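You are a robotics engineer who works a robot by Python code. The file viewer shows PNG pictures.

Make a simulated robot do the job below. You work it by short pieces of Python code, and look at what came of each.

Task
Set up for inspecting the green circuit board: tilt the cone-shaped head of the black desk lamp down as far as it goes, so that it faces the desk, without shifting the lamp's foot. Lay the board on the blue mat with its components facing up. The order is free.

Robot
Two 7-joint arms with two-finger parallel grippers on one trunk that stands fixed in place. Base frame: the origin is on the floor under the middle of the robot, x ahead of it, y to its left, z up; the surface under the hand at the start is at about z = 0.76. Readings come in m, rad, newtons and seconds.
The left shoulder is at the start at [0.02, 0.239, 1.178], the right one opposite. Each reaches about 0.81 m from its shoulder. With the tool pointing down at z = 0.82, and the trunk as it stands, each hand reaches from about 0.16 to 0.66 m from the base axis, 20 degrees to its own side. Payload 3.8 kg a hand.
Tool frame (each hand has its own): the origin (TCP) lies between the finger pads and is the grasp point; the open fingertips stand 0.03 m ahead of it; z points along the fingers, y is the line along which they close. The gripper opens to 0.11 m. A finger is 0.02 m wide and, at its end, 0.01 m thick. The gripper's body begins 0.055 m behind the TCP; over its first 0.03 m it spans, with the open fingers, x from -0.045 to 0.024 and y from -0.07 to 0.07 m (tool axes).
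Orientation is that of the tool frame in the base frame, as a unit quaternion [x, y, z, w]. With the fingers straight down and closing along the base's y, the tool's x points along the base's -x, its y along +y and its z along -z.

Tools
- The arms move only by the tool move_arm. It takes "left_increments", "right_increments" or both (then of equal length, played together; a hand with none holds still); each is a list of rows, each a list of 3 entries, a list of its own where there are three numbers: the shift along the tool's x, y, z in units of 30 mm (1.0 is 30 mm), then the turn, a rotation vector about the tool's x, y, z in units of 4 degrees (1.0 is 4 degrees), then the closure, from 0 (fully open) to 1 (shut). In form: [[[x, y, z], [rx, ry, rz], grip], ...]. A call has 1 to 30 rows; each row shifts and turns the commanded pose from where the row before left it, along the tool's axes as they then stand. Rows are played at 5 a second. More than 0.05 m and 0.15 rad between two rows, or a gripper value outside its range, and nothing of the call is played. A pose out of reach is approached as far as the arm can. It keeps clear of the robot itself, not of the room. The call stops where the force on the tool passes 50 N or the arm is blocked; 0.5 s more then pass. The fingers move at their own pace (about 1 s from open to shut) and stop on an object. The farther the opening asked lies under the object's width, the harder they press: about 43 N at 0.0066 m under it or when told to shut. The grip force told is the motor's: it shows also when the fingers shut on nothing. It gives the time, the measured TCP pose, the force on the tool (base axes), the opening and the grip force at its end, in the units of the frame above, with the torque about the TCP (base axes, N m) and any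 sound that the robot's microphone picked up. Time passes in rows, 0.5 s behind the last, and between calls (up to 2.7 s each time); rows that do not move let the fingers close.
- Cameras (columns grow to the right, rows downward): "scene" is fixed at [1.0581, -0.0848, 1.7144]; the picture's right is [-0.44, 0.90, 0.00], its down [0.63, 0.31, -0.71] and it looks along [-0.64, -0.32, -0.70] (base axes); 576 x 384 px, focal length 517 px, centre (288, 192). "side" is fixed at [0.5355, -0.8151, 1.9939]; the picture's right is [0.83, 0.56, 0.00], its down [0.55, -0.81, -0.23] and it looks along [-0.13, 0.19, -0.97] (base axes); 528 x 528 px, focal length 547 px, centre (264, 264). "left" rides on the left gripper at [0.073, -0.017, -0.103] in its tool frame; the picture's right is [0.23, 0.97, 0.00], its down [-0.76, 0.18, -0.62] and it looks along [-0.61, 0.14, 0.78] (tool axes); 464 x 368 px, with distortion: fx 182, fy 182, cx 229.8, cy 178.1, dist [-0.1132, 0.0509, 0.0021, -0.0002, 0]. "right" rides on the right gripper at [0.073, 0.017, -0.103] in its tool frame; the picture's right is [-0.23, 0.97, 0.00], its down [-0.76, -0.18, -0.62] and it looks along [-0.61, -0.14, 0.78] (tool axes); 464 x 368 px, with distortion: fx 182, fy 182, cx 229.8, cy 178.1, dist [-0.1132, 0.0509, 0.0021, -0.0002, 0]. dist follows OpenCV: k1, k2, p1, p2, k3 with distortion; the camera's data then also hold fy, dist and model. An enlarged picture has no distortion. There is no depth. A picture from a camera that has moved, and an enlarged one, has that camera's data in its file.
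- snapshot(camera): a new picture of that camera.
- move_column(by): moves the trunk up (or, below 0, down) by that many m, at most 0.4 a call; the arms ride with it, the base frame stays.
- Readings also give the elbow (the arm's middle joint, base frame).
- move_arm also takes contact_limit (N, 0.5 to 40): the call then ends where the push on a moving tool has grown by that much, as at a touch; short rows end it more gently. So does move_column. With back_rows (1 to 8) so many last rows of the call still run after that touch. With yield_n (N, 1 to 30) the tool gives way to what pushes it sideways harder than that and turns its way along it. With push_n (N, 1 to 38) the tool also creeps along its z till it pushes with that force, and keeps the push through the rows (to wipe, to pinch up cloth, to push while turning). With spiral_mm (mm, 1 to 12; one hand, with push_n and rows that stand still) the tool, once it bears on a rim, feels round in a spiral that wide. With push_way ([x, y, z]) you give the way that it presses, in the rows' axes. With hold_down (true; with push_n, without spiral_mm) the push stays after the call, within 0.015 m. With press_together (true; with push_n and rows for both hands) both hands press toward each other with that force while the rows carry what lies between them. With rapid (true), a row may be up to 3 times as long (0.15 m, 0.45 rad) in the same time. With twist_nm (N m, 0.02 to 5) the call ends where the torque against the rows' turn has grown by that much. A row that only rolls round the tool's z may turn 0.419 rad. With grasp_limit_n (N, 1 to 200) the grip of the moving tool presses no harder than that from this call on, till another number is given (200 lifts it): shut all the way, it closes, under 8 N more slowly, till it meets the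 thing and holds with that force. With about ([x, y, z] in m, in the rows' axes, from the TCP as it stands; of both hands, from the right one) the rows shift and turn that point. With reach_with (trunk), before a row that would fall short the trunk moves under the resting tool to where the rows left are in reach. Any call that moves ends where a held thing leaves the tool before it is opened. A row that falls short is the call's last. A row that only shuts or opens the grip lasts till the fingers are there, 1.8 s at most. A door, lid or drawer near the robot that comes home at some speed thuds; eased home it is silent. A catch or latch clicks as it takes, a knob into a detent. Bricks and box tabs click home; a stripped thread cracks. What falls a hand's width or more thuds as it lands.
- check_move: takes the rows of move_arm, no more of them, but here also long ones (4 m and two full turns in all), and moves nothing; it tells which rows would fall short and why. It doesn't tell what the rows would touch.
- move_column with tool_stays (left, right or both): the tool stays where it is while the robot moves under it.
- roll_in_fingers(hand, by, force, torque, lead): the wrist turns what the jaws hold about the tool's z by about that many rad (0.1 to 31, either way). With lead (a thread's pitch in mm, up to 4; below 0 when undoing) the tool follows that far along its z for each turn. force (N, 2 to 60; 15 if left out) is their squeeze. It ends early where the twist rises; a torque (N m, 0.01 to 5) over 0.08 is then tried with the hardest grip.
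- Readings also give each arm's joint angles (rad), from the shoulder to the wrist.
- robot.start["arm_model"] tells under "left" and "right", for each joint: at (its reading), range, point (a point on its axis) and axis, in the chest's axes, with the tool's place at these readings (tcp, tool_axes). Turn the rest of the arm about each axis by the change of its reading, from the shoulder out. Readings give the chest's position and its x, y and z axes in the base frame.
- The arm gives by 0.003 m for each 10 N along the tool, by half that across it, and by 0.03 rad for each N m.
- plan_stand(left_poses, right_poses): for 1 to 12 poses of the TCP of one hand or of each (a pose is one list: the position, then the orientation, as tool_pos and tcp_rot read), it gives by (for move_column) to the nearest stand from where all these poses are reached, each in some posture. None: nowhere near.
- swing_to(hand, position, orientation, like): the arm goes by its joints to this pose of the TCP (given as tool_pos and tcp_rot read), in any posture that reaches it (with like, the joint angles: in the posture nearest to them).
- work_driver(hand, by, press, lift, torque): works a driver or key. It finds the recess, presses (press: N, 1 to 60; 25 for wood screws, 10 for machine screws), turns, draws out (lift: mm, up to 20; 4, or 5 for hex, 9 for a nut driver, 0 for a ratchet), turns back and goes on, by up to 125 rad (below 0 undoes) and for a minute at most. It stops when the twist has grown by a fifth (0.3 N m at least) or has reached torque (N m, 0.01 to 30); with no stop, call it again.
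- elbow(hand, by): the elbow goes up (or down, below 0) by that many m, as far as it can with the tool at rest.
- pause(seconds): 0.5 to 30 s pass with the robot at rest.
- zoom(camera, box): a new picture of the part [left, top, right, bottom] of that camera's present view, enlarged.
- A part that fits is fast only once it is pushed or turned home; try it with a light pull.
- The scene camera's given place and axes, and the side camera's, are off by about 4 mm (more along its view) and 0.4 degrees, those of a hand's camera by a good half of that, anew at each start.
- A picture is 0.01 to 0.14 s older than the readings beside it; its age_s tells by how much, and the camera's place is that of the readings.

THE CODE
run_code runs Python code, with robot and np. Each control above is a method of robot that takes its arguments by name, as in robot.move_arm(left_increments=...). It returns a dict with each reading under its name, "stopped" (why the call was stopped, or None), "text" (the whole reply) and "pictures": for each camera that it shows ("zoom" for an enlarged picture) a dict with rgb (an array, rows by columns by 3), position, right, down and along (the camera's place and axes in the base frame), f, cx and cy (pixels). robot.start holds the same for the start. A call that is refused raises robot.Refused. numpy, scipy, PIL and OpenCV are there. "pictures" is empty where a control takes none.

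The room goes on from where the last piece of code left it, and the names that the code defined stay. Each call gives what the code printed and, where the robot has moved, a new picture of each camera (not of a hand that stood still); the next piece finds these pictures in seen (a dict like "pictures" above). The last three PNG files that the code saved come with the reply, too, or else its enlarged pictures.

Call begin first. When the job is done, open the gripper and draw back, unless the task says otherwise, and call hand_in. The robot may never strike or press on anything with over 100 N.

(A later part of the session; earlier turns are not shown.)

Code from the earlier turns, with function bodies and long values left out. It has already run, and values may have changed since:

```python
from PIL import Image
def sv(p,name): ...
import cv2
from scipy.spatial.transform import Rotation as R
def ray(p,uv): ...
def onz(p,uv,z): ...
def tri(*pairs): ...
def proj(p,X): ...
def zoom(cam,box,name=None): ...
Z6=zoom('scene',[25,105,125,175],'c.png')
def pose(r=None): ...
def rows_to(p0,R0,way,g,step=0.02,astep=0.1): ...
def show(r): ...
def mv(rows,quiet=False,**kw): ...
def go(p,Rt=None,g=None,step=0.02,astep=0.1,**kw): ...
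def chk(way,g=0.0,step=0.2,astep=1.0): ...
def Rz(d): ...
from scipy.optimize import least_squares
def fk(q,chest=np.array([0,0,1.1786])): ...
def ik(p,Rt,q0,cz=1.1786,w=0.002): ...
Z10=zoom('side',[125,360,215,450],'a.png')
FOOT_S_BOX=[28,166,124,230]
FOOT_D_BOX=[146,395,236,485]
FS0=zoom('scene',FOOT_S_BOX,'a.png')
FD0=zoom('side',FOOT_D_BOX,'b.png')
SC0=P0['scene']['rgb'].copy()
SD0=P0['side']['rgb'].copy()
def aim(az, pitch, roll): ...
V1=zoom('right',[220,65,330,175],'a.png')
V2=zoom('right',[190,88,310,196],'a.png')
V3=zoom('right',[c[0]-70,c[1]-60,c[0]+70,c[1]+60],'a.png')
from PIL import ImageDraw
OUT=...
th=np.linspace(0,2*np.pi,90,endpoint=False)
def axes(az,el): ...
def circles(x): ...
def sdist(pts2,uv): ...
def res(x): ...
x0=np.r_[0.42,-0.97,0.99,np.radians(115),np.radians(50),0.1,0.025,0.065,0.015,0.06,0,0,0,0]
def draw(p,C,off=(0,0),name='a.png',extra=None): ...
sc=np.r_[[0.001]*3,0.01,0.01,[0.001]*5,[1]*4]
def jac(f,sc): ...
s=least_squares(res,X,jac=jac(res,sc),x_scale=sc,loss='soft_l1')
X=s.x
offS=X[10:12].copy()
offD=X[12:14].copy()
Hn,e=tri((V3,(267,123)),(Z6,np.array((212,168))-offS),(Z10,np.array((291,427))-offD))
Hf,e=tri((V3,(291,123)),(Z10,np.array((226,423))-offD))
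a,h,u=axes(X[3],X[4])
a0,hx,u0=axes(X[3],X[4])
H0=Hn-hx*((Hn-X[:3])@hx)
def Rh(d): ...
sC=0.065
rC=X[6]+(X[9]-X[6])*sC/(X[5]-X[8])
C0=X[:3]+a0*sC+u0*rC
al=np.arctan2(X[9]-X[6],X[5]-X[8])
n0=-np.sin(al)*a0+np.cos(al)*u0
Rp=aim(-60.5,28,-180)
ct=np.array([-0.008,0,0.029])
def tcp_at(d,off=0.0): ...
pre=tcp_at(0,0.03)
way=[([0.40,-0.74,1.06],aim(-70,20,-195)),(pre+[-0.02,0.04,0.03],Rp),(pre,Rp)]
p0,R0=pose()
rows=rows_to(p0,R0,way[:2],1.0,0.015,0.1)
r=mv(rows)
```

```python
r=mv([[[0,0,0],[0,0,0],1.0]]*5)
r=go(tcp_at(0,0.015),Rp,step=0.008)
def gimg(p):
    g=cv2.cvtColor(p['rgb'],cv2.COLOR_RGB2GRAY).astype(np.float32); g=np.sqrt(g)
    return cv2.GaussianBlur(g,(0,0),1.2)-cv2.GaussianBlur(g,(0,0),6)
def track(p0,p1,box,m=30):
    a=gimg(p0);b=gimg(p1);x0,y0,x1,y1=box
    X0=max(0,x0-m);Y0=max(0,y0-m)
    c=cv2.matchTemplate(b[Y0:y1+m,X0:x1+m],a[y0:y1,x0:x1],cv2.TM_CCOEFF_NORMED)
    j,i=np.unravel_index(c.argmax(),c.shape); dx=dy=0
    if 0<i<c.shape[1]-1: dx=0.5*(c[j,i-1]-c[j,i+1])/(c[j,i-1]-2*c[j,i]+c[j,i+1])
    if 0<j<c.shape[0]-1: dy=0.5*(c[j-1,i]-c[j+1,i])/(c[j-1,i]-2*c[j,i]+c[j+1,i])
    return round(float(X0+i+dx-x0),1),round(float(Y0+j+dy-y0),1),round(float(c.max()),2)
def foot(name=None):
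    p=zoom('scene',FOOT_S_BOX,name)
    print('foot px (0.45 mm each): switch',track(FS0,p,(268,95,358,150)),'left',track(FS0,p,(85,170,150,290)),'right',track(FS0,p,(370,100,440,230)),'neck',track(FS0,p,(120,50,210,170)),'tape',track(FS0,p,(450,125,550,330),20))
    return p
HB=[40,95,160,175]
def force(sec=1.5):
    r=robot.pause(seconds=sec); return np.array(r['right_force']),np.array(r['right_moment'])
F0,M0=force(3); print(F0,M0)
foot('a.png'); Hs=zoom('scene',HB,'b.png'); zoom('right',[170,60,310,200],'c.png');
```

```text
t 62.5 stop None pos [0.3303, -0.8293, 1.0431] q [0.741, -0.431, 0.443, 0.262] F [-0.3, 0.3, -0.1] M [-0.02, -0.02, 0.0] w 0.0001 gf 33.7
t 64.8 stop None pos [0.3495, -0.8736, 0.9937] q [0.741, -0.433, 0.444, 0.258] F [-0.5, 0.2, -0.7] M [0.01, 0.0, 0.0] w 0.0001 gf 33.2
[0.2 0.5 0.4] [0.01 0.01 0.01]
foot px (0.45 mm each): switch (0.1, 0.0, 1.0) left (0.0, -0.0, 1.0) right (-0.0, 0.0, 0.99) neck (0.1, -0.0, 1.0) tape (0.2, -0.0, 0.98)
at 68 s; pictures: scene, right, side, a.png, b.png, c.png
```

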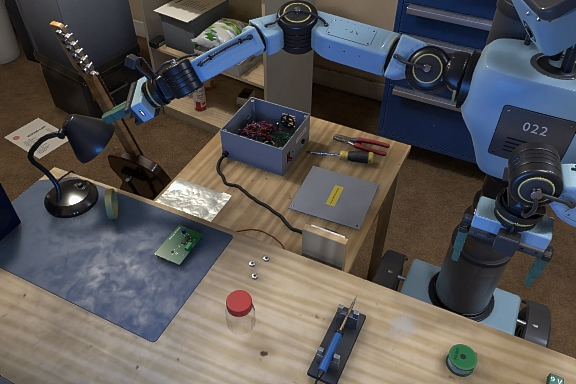

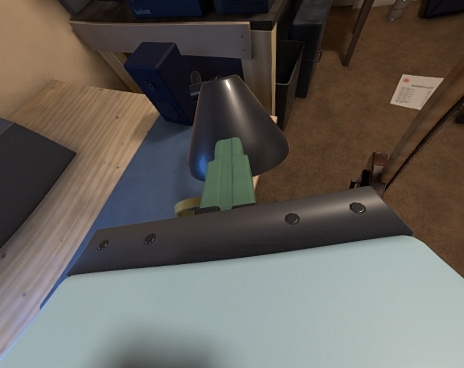

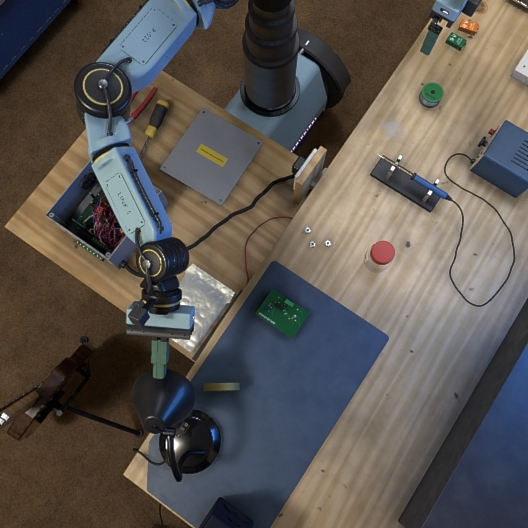

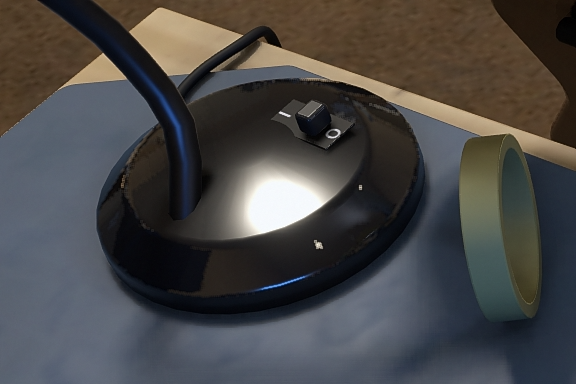

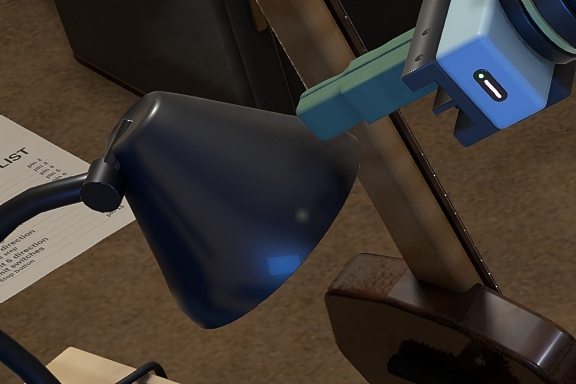

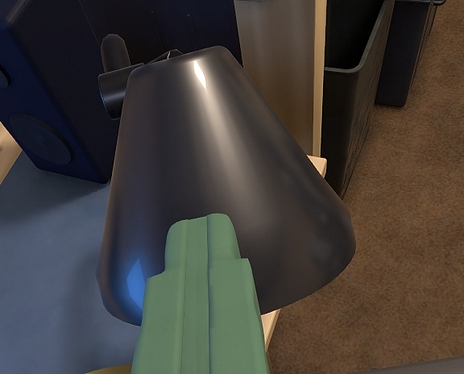

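```python
from scipy.ndimage import map_coordinates
C_all=np.vstack(circles(X))
def head_angle(p,name=None,rng=(-5,70)):
    off=offS*p['f']/Z6['f']
    im=np.sqrt(p['rgb'].astype(np.float32)); im=cv2.GaussianBlur(im,(0,0),1.5)
    best=[]
    ds=np.arange(rng[0],rng[1],0.1)
    for d in ds:
        uv=proj(p,H0+Rh(d).apply(C_all-H0))+off
        hull=cv2.convexHull(uv.astype(np.float32))[:,0].astype(float)
        hh=np.vstack([hull,hull[:1]]);L=np.r_[0,np.cumsum(np.linalg.norm(np.diff(hh,axis=0),axis=1))]
        t=np.linspace(0,L[-1],300,endpoint=False);q=np.stack([np.interp(t,L,hh[:,0]),np.interp(t,L,hh[:,1])],1)
        e=np.roll(q,-1,0)-np.roll(q,1,0);n=np.stack([e[:,1],-e[:,0]],1);n/=np.linalg.norm(n,axis=1)[:,None]
        df=np.stack([map_coordinates(im[...,k],(q+2*n).T[::-1],order=1,mode='nearest')-map_coordinates(im[...,k],(q-2*n).T[::-1],order=1,mode='nearest') for k in range(3)],1)
        best.append(np.minimum(np.linalg.norm(df,axis=1),3).mean())
    best=np.array(best);w=np.clip(best-0.9*best.max(),0,None);d=float((w*ds).sum()/w.sum())
    if name:
        uv=proj(p,H0+Rh(d).apply(C_all-H0))+off;hull=cv2.convexHull(uv.astype(np.float32))[:,0]
        I=Image.fromarray(p['rgb']).copy();dr=ImageDraw.Draw(I)
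        for u,v in hull[::2]: dr.ellipse([u-1,v-1,u+1,v+1],fill='yellow')
        I.save(name)
    return round(d,2),round(float(best.max()),2)
HB=[22,98,142,178]
def look(sec=1.5):
    F,M=force(sec); print('dF',(F-F0).round(1),'dM',(M-M0).round(2))
    foot('a.png'); p=zoom('scene',HB); print('head',head_angle(p,'b.png'))
print(head_angle(Hs))
r=go(tcp_at(0,0.0),Rp,step=0.002,contact_limit=2.5); look()
r=go(tcp_at(3,0.0),Rp,step=0.001,contact_limit=2.5); look()
```

```text
(-0.54, 2.31)
t 69.5 stop None pos [0.3527, -0.8795, 0.9842] q [0.739, -0.432, 0.447, 0.261] F [-0.4, -0.5, 0.3] M [0.01, 0.01, -0.01] w 0.0001 gf 33.4
dF [-0.4 -1.1 -0.8] dM [ 0.01 -0.01 -0.01]
foot px (0.45 mm each): switch (0.0, 0.0, 1.0) left (0.0, -0.0, 1.0) right (-0.0, 0.0, 0.99) neck (0.1, -0.0, 1.0) tape (0.2, -0.0, 0.98)
head (-0.53, 2.33)
t 72.3 stop stopped in row 4 (right hand): the force on the tool changed by as much as was asked; the commanded pose now lies on the row's line, as far along as the tool got pos [0.3541, -0.8798, 0.9835] q [0.739, -0.432, 0.447, 0.261] F [0.2, 0.5, 0.4] M [0.02, 0.03, -0.05] w 0.0001 gf 33.5
dF [ 0.3 -0.2 -0.3] dM [-0.02 -0.02  0.01]
foot px (0.45 mm each): switch (0.0, 0.0, 1.0) left (0.0, -0.0, 1.0) right (-0.0, 0.0, 0.99) neck (0.0, -0.0, 1.0) tape (0.2, -0.0, 0.98)
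head (-0.34, 2.34)
at 74 s; pictures: scene, right, side, a.png, b.png
```

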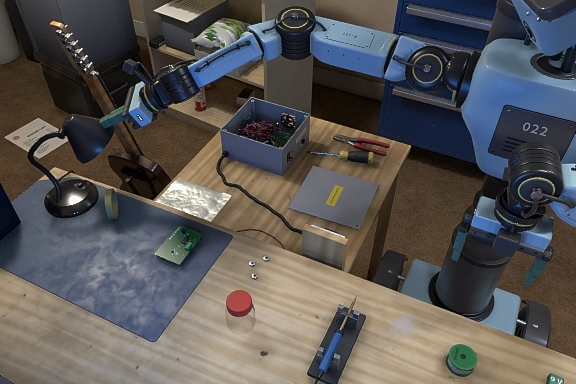

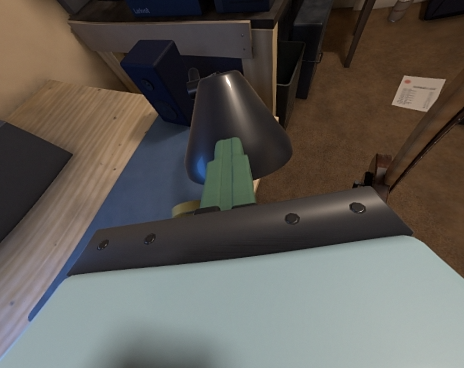

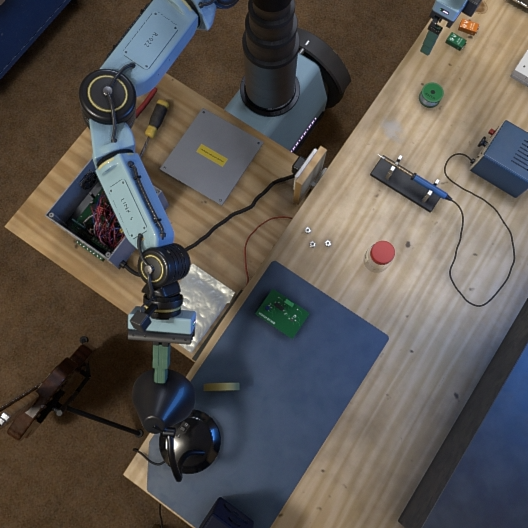

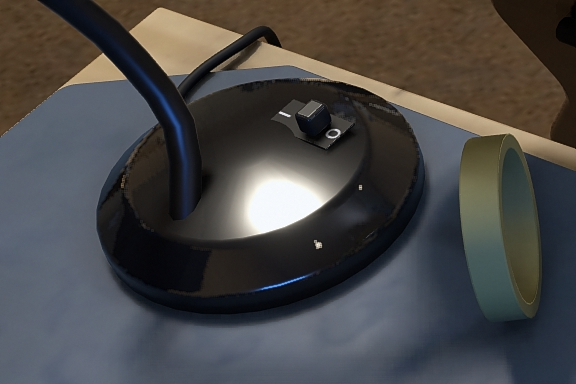

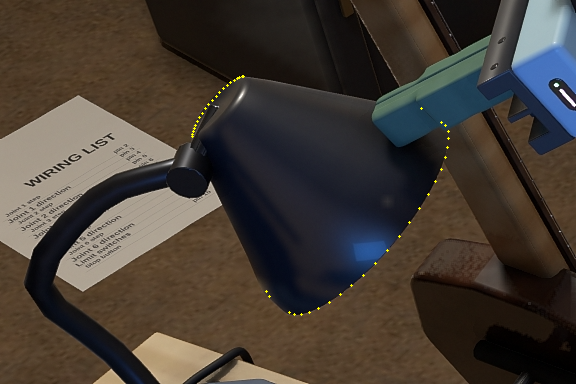

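```python
r=go(tcp_at(4,0.0),Rp,step=0.001,contact_limit=5); look()
```

```text
t 75.4 stop None pos [0.3551, -0.8789, 0.9779] q [0.741, -0.431, 0.444, 0.262] F [-1.8, 1.8, 2.0] M [0.01, 0.01, 0.01] w 0.0001 gf 33.1
dF [-1.4  0.2  1. ] dM [-0.03 -0.02  0.01]
foot px (0.45 mm each): switch (-0.1, 0.0, 0.99) left (-0.1, -0.0, 0.99) right (-0.2, 0.1, 0.96) neck (-0.1, 0.1, 0.99) tape (0.1, -0.1, 0.98)
head (2.73, 2.35)
at 77 s; pictures: scene, right, side, a.png, b.png
```

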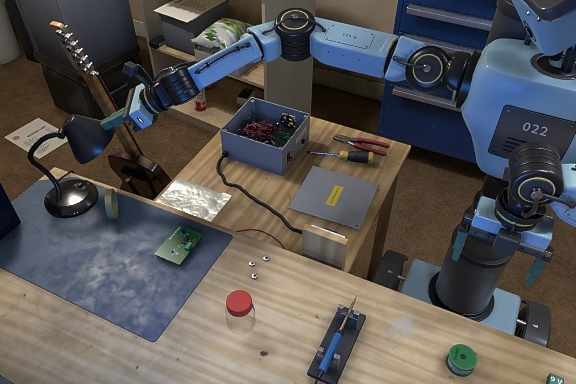

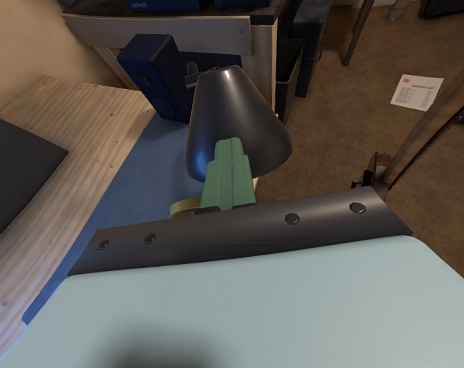

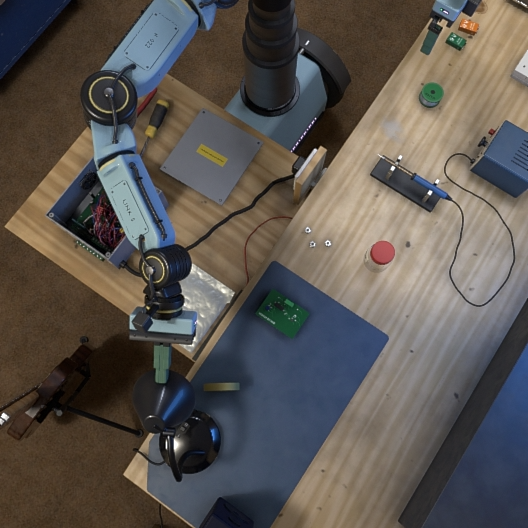

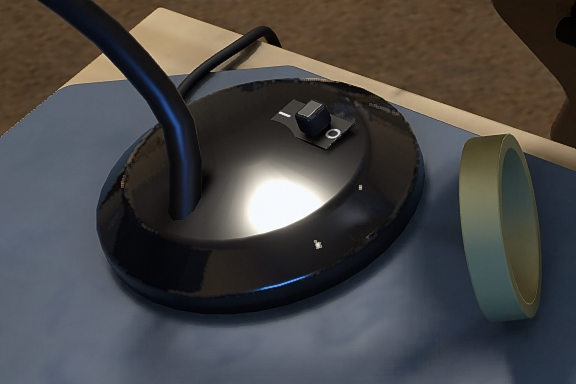

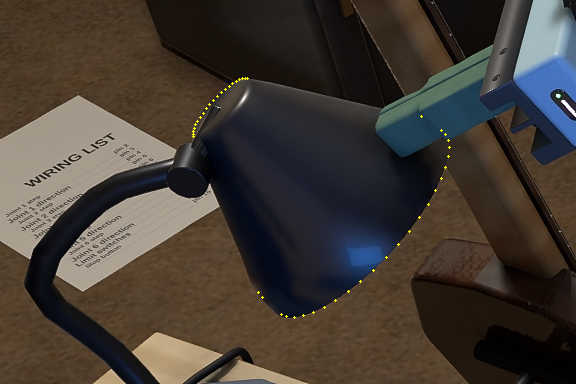

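```python
F0=np.array([0.0,0.0,0.0])
def foot2(name=None):
    p=zoom('scene',FOOT_S_BOX,name)
    T=[track(FS0,p,b) for b in ((268,95,358,150),(85,170,150,290),(370,100,440,230),(120,50,210,170))]
    return T,max(np.hypot(t[0],t[1]) for t in T)
def steps(ds,lim=5,lag0=None):
    for d in ds:
        r=go(tcp_at(d),Rp,step=0.001,contact_limit=lim,quiet=True)
        F,M=force(1.0); T,m=foot2('a.png'); ha=head_angle(zoom('scene',HB),'b.png',rng=(d-15,d+10))
        print(d,'head',ha,'Fend',r['right_force'],'Fmean',F,'foot',round(m,1),'err',((pose()[0]-tcp_at(d))*1000).round(1),'STOP' if r['stopped'] else '')
        if r['stopped'] or m>1.2 or np.linalg.norm(F)>4.5 or d-ha[0]>4: print(T); break
steps([7,10,13,16,19,22])
```

```text
7 head (6.03, 2.36) Fend [-1.0, 2.2, 1.6] Fmean [-1.3  1.8  0.8] foot 0.4 err [-0.5 -0.4  0. ] 
10 head (9.44, 2.34) Fend [-0.3, 1.5, 0.4] Fmean [ 0.  -0.1  0.9] foot 0.6 err [-0.   0.9 -0.1] 
13 head (12.19, 2.4) Fend [1.5, 0.8, 1.1] Fmean [-0.1  1.3  1.5] foot 0.8 err [-0.5 -0.4  1.2] 
16 head (16.29, 2.45) Fend [-0.8, 2.0, 1.0] Fmean [-0.5  1.3  1.5] foot 0.8 err [ 1.   0.5 -2.5] 
19 head (18.0, 2.44) Fend [0.0, 1.7, 0.9] Fmean [0.2 1.7 0.2] foot 0.9 err [-1.1  0.3  0.4] 
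22 head (21.53, 2.45) Fend [-1.7, 2.5, 0.3] Fmean [-0.6  1.1  0.8] foot 1.1 err [-1.9 -2.1  1. ]
at 91 s; pictures: scene, right, side, a.png, b.png
```

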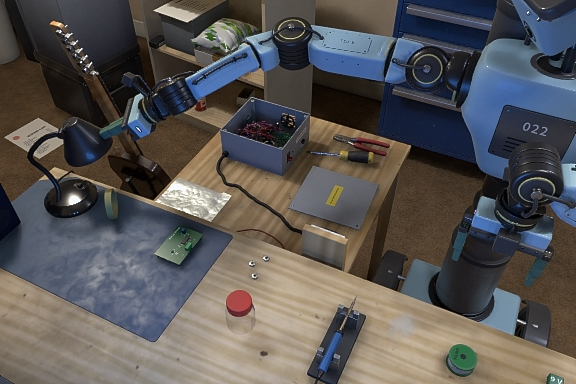

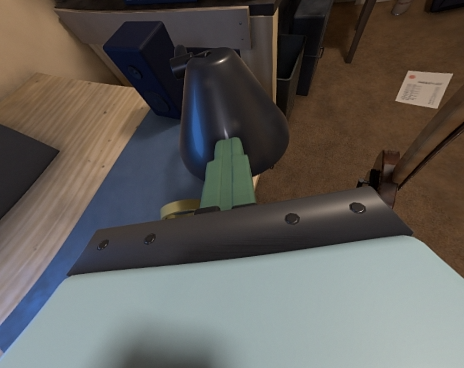

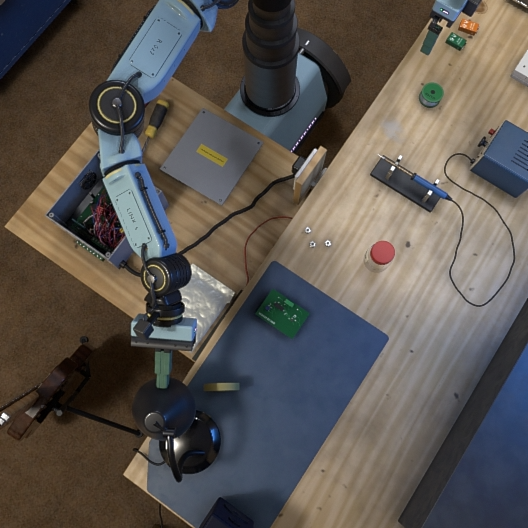

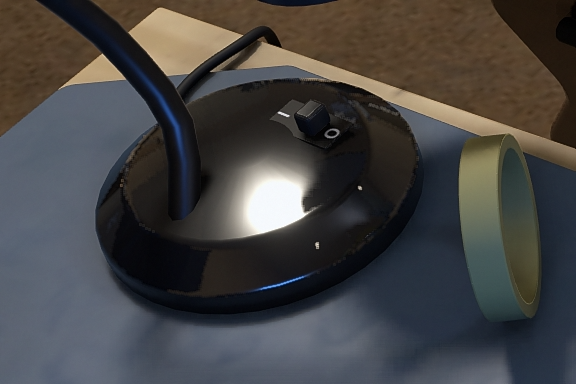

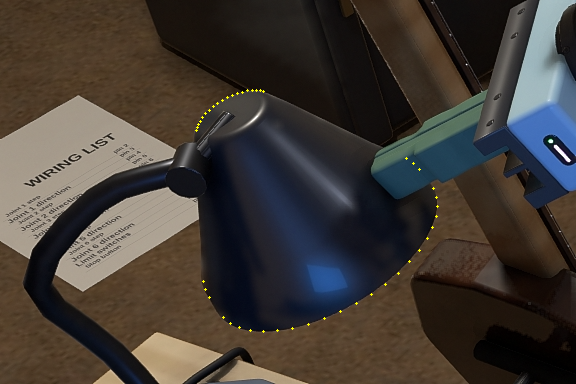

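```python
gen0=np.cos(al)*a0+np.sin(al)*u0
def tcp_at(d,off=0.0):
    sl=np.clip((d-22)*0.00045,0,0.009)
    return H0+Rh(d).apply(C0+gen0*sl+n0*off-H0)-Rp.apply(ct)
def steps(ds,lim=4,mmax=2.5):
    for d in ds:
        r=go(tcp_at(d),Rp,step=0.001,contact_limit=lim,quiet=True)
        F,M=force(0.8); T,m=foot2('a.png'); ha=head_angle(zoom('scene',HB),'b.png',rng=(d-15,d+10))
        print(d,'head',ha,'Fend',r['right_force'],'Fmean',F,'foot',round(m,1),'err',((pose()[0]-tcp_at(d))*1000).round(1),'STOP' if r['stopped'] else '')
        if r['stopped'] or m>mmax or np.linalg.norm(F)>4.5 or d-ha[0]>3: break
    print(T)
steps([25,28,31,33.5,36],mmax=2.2)
```

```text
25 head (24.48, 2.41) Fend [-0.8, -0.1, 1.1] Fmean [0.4 0.7 1.1] foot 1.2 err [ 1.1 -1.  -0.3] 
28 head (27.08, 2.4) Fend [-1.4, -0.1, 2.0] Fmean [-0.1  1.1  0.6] foot 1.2 err [0.5 1.7 0.1] 
31 head (30.25, 2.42) Fend [-0.4, 1.0, 2.2] Fmean [-0.7  2.3  1.5] foot 1.4 err [0.  0.8 0.4] 
33.5 head (30.33, 2.38) Fend [-2.2, 2.2, 2.2] Fmean [-1.8  2.7  1.1] foot 1.5 err [-1.3  2.   4.7] STOP
[(-1.3, -0.1, 0.67), (-1.5, -0.1, 0.96), (-1.5, -0.3, 0.81), (-1.3, 0.8, 0.98)]
at 101 s; pictures: scene, right, side, a.png, b.png
```

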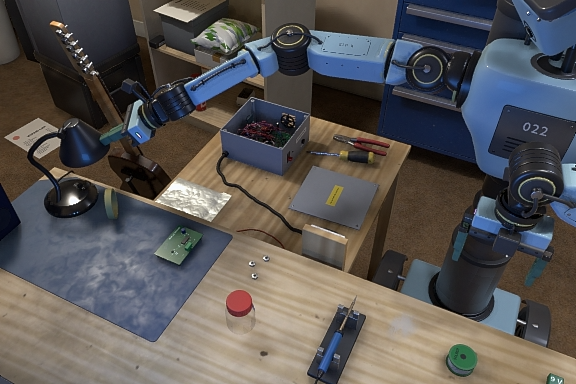

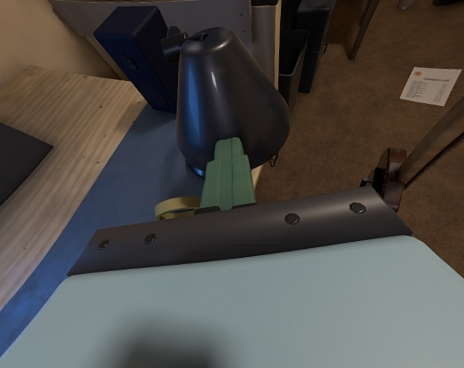

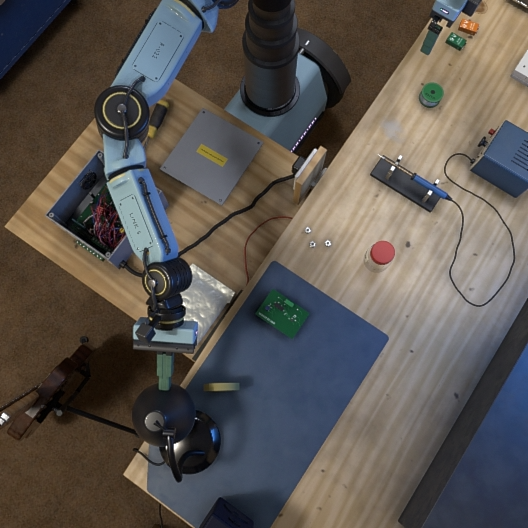

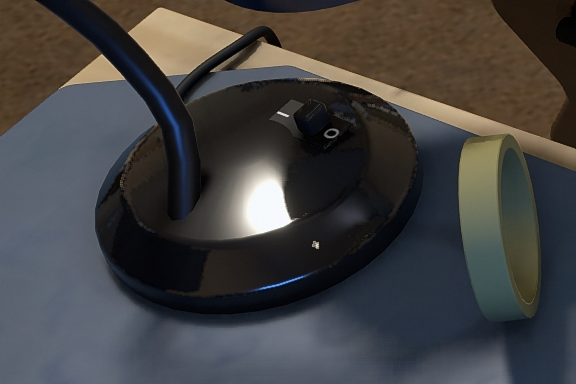

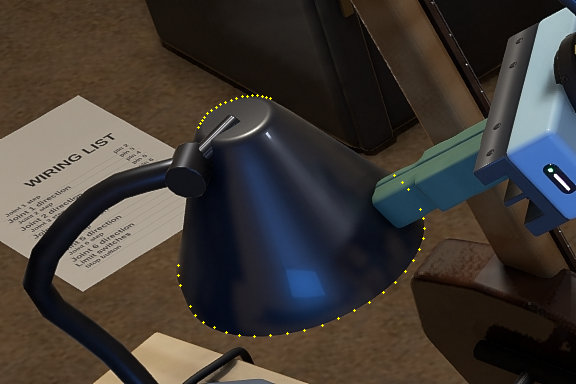

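```python
r=go(tcp_at(31,0.006),Rp,step=0.002)
F,M=force(2); T,m=foot2(); print('free',F,T,head_angle(zoom('scene',HB),rng=(20,45)))
Hfree=zoom('scene',HB)
r=go(tcp_at(30,0.001),Rp,step=0.002)
r=go(tcp_at(33),Rp,step=0.0005,contact_limit=5.5)
F,M=force(0.6); T,m=foot2('a.png'); Hp=zoom('scene',HB); print('pressed',F,T,head_angle(Hp,'b.png',rng=(20,45)),((pose()[0]-tcp_at(31))*1000).round(1))
print('hinge',track(Hfree,Hp,(150,135,215,205)),'rim',track(Hfree,Hp,(170,270,300,345)))
r=go(tcp_at(31,0.006),Rp,step=0.002)
F,M=force(1); T,m=foot2(); Hq=zoom('scene',HB); print('free',F,T,head_angle(Hq,rng=(20,45)))
print('hinge',track(Hfree,Hq,(150,135,215,205)),'rim',track(Hfree,Hq,(170,270,300,345)))
```

```text
t 102.0 stop None pos [0.3591, -0.8883, 0.9345] q [0.74, -0.431, 0.445, 0.263] F [0.5, 0.1, 0.1] M [0.0, 0.0, 0.0] w 0.0001 gf 33.1
free [-0.4  0.5 -0.4] [(-1.4, -0.1, 0.67), (-1.6, -0.1, 0.96), (-1.6, -0.3, 0.81), (-1.3, 0.8, 0.98)] (30.33, 2.38)
t 104.5 stop None pos [0.3589, -0.8886, 0.9349] q [0.74, -0.434, 0.444, 0.258] F [0.1, 0.3, 0.7] M [0.0, 0.01, -0.01] w 0.0001 gf 33.2
t 107.5 stop None pos [0.3605, -0.8905, 0.9318] q [0.739, -0.433, 0.446, 0.262] F [-1.3, 2.6, 2.9] M [0.03, 0.02, 0.01] w 0.0001 gf 33.2
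pressed [-1.1  2.8  2.4] [(-1.5, -0.1, 0.67), (-1.7, -0.0, 0.95), (-1.7, -0.4, 0.82), (-1.8, 0.3, 0.98)] (30.36, 2.36) [ 0.1 -0.1 -1.2]
hinge (-0.1, -0.1, 1.0) rim (-0.1, 0.0, 1.0)
t 109.1 stop None pos [0.3583, -0.8872, 0.9356] q [0.74, -0.432, 0.445, 0.261] F [0.2, -0.5, -0.3] M [-0.01, -0.02, 0.01] w 0.0001 gf 33.3
free [0.8 0.  0.7] [(-1.5, -0.1, 0.67), (-1.7, -0.1, 0.95), (-1.7, -0.3, 0.81), (-1.8, 0.3, 0.98)] (30.38, 2.36)
hinge (-0.1, -0.1, 1.0) rim (-0.1, 0.0, 1.0)
at 110 s; pictures: scene, right, side, a.png, b.png
```

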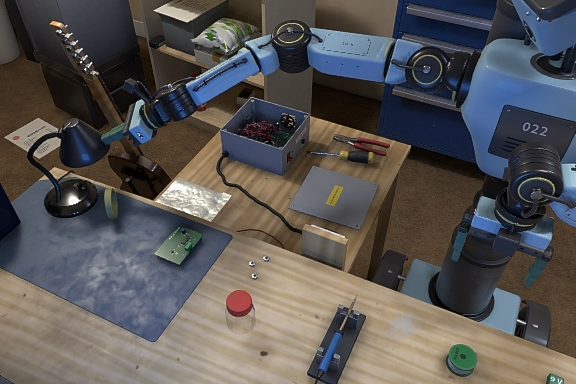

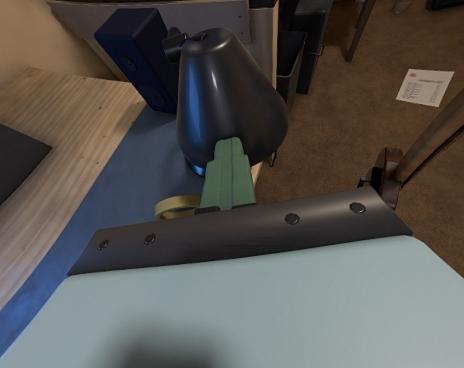

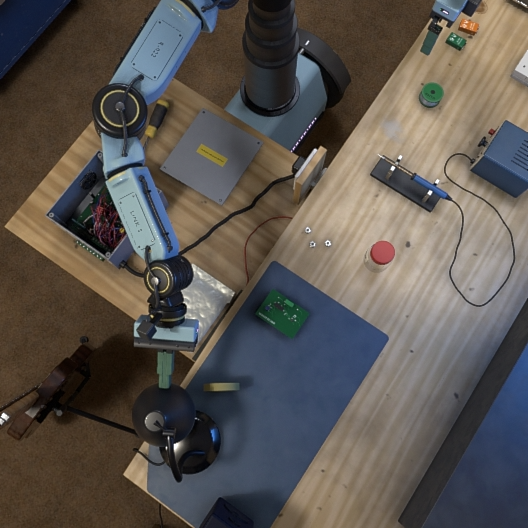

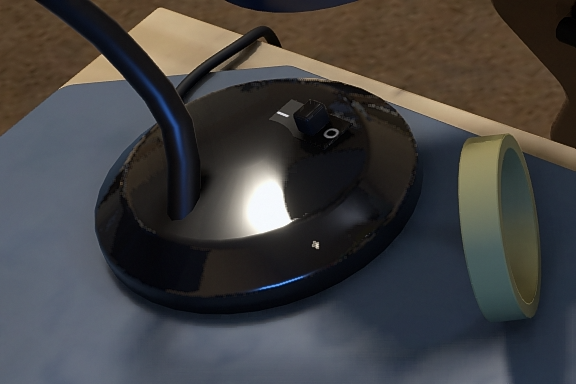

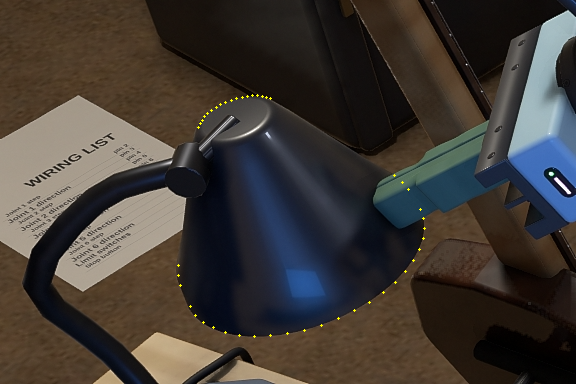

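```python
r=go(tcp_at(35.5),Rp,step=0.0007,contact_limit=7)
F,M=force(0.5); T,m=foot2('a.png'); Hp=zoom('scene',HB); print('pressed',F,T,head_angle(Hp,'b.png',rng=(20,45)),((pose()[0]-tcp_at(31))*1000).round(1))
print('hinge',track(Hfree,Hp,(150,135,215,205)),'rim',track(Hfree,Hp,(170,270,300,345)))
r=go(tcp_at(31,0.008),Rp,step=0.003)
F,M=force(1); T,m=foot2(); Hq=zoom('scene',HB); print('free',F,T,head_angle(Hq,rng=(20,45)))
print('hinge',track(Hfree,Hq,(150,135,215,205)),'rim',track(Hfree,Hq,(170,270,300,345)))
```

```text
t 113.3 stop stopped in row 13 (right hand): the force on the tool changed by as much as was asked; the commanded pose now lies on the row's line, as far along as the tool got pos [0.36, -0.8895, 0.9303] q [0.742, -0.428, 0.446, 0.258] F [-2.0, 2.6, 2.0] M [0.02, 0.04, 0.02] w 0.0001 gf 33.3
pressed [-1.7  2.2  2.8] [(-1.7, -0.1, 0.67), (-2.0, 0.1, 0.98), (-2.0, -0.2, 0.83), (-2.0, 0.5, 0.98)] (30.39, 2.32) [-0.4  0.9 -2.7]
hinge (-0.3, -0.1, 0.99) rim (-0.3, 0.1, 1.0)
t 115.0 stop None pos [0.3567, -0.8846, 0.9366] q [0.742, -0.433, 0.442, 0.258] F [0.2, -0.7, 0.2] M [0.0, 0.01, -0.02] w 0.0001 gf 33.0
free [-0.6 -0.3 -0.3] [(-1.8, -0.1, 0.68), (-2.0, 0.0, 0.98), (-2.0, -0.2, 0.83), (-1.7, 0.5, 0.98)] (30.43, 2.33)
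hinge (-0.3, -0.1, 0.99) rim (-0.3, 0.1, 1.0)
at 116 s; pictures: scene, side, a.png, b.png
```

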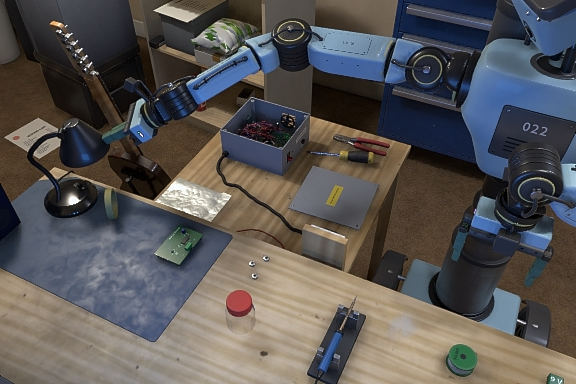

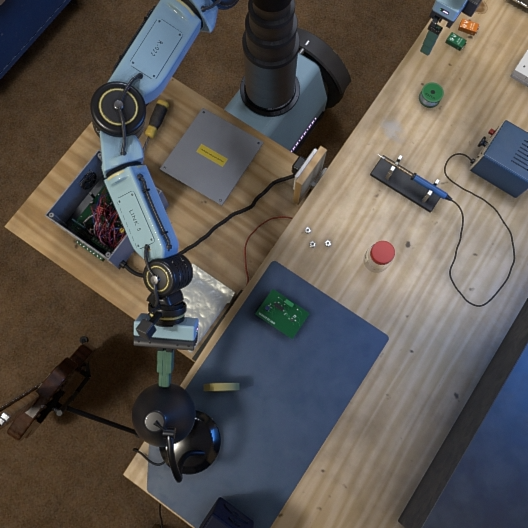

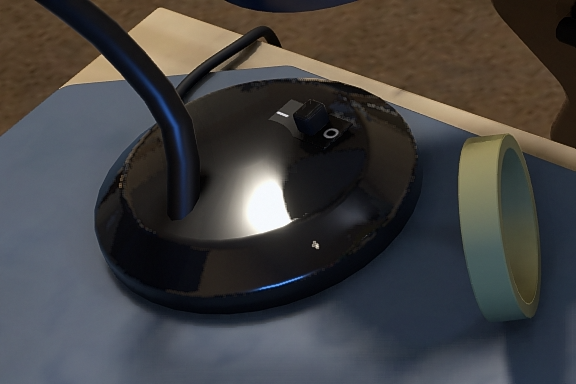

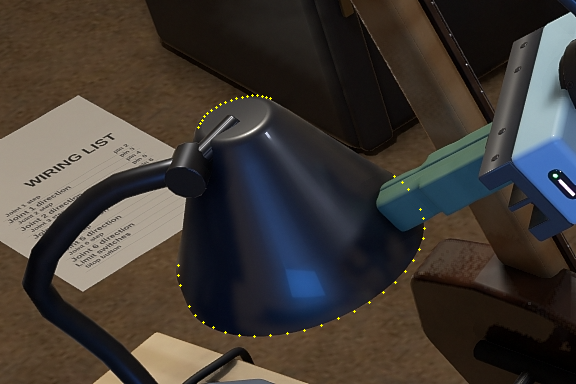

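```python
p,_=pose()
r=go(p+np.array([-0.493,0.870,0])*0.06+[0,0,0.04],Rp,step=0.012)
way=[([0.31,-0.68,1.05],Rp)]
print(chk(way,g=0.0,step=0.03))
r=go(*way[0],g=0.0,grasp_limit_n=200)
r=mv([[[0,0,0],[0,0,0],0.0]]*5)
r=robot.pause(seconds=5); show(r)
T,m=foot2(); print(T); Hq=zoom('scene',HB); print(head_angle(Hq,rng=(20,45)))
FD1=zoom('side',FOOT_D_BOX); print('side foot',track(FD0,FD1,(380,200,450,380)),track(FD0,FD1,(240,300,360,370)))
zoom('scene',[10,105,250,285],'a.png')
S1=robot.snapshot(camera='scene')['pictures']['scene']['rgb'];D1=robot.snapshot(camera='side')['pictures']['side']['rgb']
sv({'rgb':np.clip(np.abs(S1.astype(int)-SC0)*3,0,255).astype(np.uint8)},'b.png')
sv({'rgb':np.clip(np.abs(D1.astype(int)-SD0)*3,0,255).astype(np.uint8)},'c.png')
```

```text
t 117.9 stop None pos [0.3288, -0.8328, 0.9775] q [0.74, -0.433, 0.445, 0.261] F [0.4, 0.3, 0.0] M [-0.02, -0.02, -0.01] w 0.0001 gf 33.5
every row is in reach
t 120.0 stop None pos [0.3077, -0.679, 1.049] q [0.739, -0.432, 0.446, 0.261] F [1.0, -0.2, 0.1] M [-0.03, -0.01, -0.01] w 0.1097 gf 0.1
t 121.1 stop None pos [0.3079, -0.6795, 1.0486] q [0.739, -0.432, 0.446, 0.261] F [-0.6, 0.4, -0.3] M [-0.01, 0.02, -0.02] w 0.1097 gf 0.0
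t 126.1 stop None pos [0.3079, -0.6795, 1.0487] q [0.739, -0.432, 0.446, 0.261] F [-0.3, 0.3, -0.1] M [0.02, 0.03, -0.01] w 0.1097 gf 0.0
[(-2.0, -0.3, 0.67), (-2.0, 0.0, 0.98), (-1.9, -0.2, 0.8), (-2.1, 0.5, 0.98)]
(30.5, 2.41)
side foot (-0.3, 2.6, 0.98) (0.1, 2.2, 0.99)
at 126 s; pictures: scene, right, side, a.png, b.png, c.png
```

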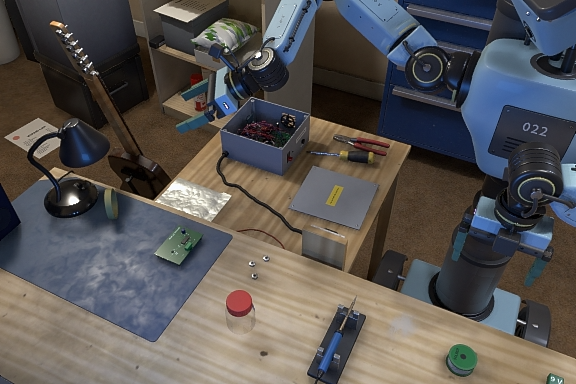

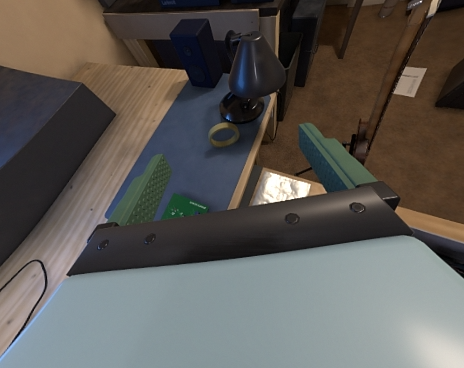

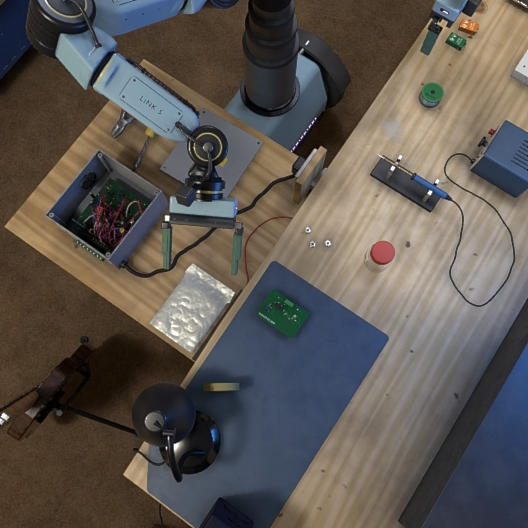

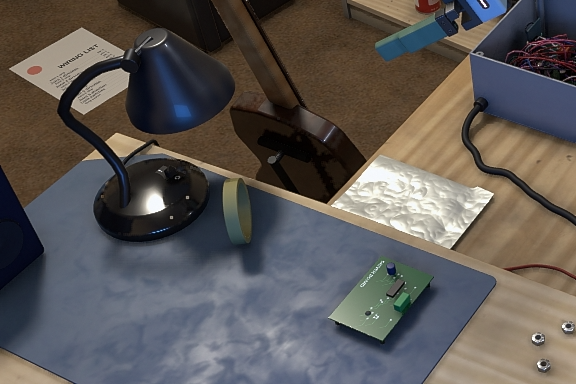

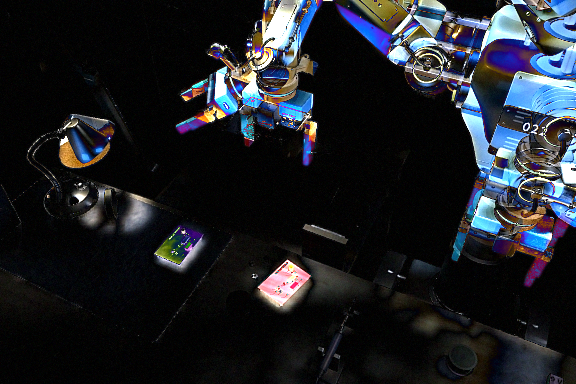

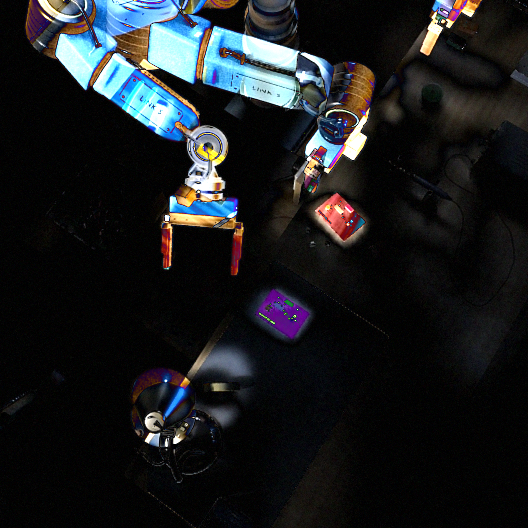

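Request:
hand_in()

```text
Handed in.
```

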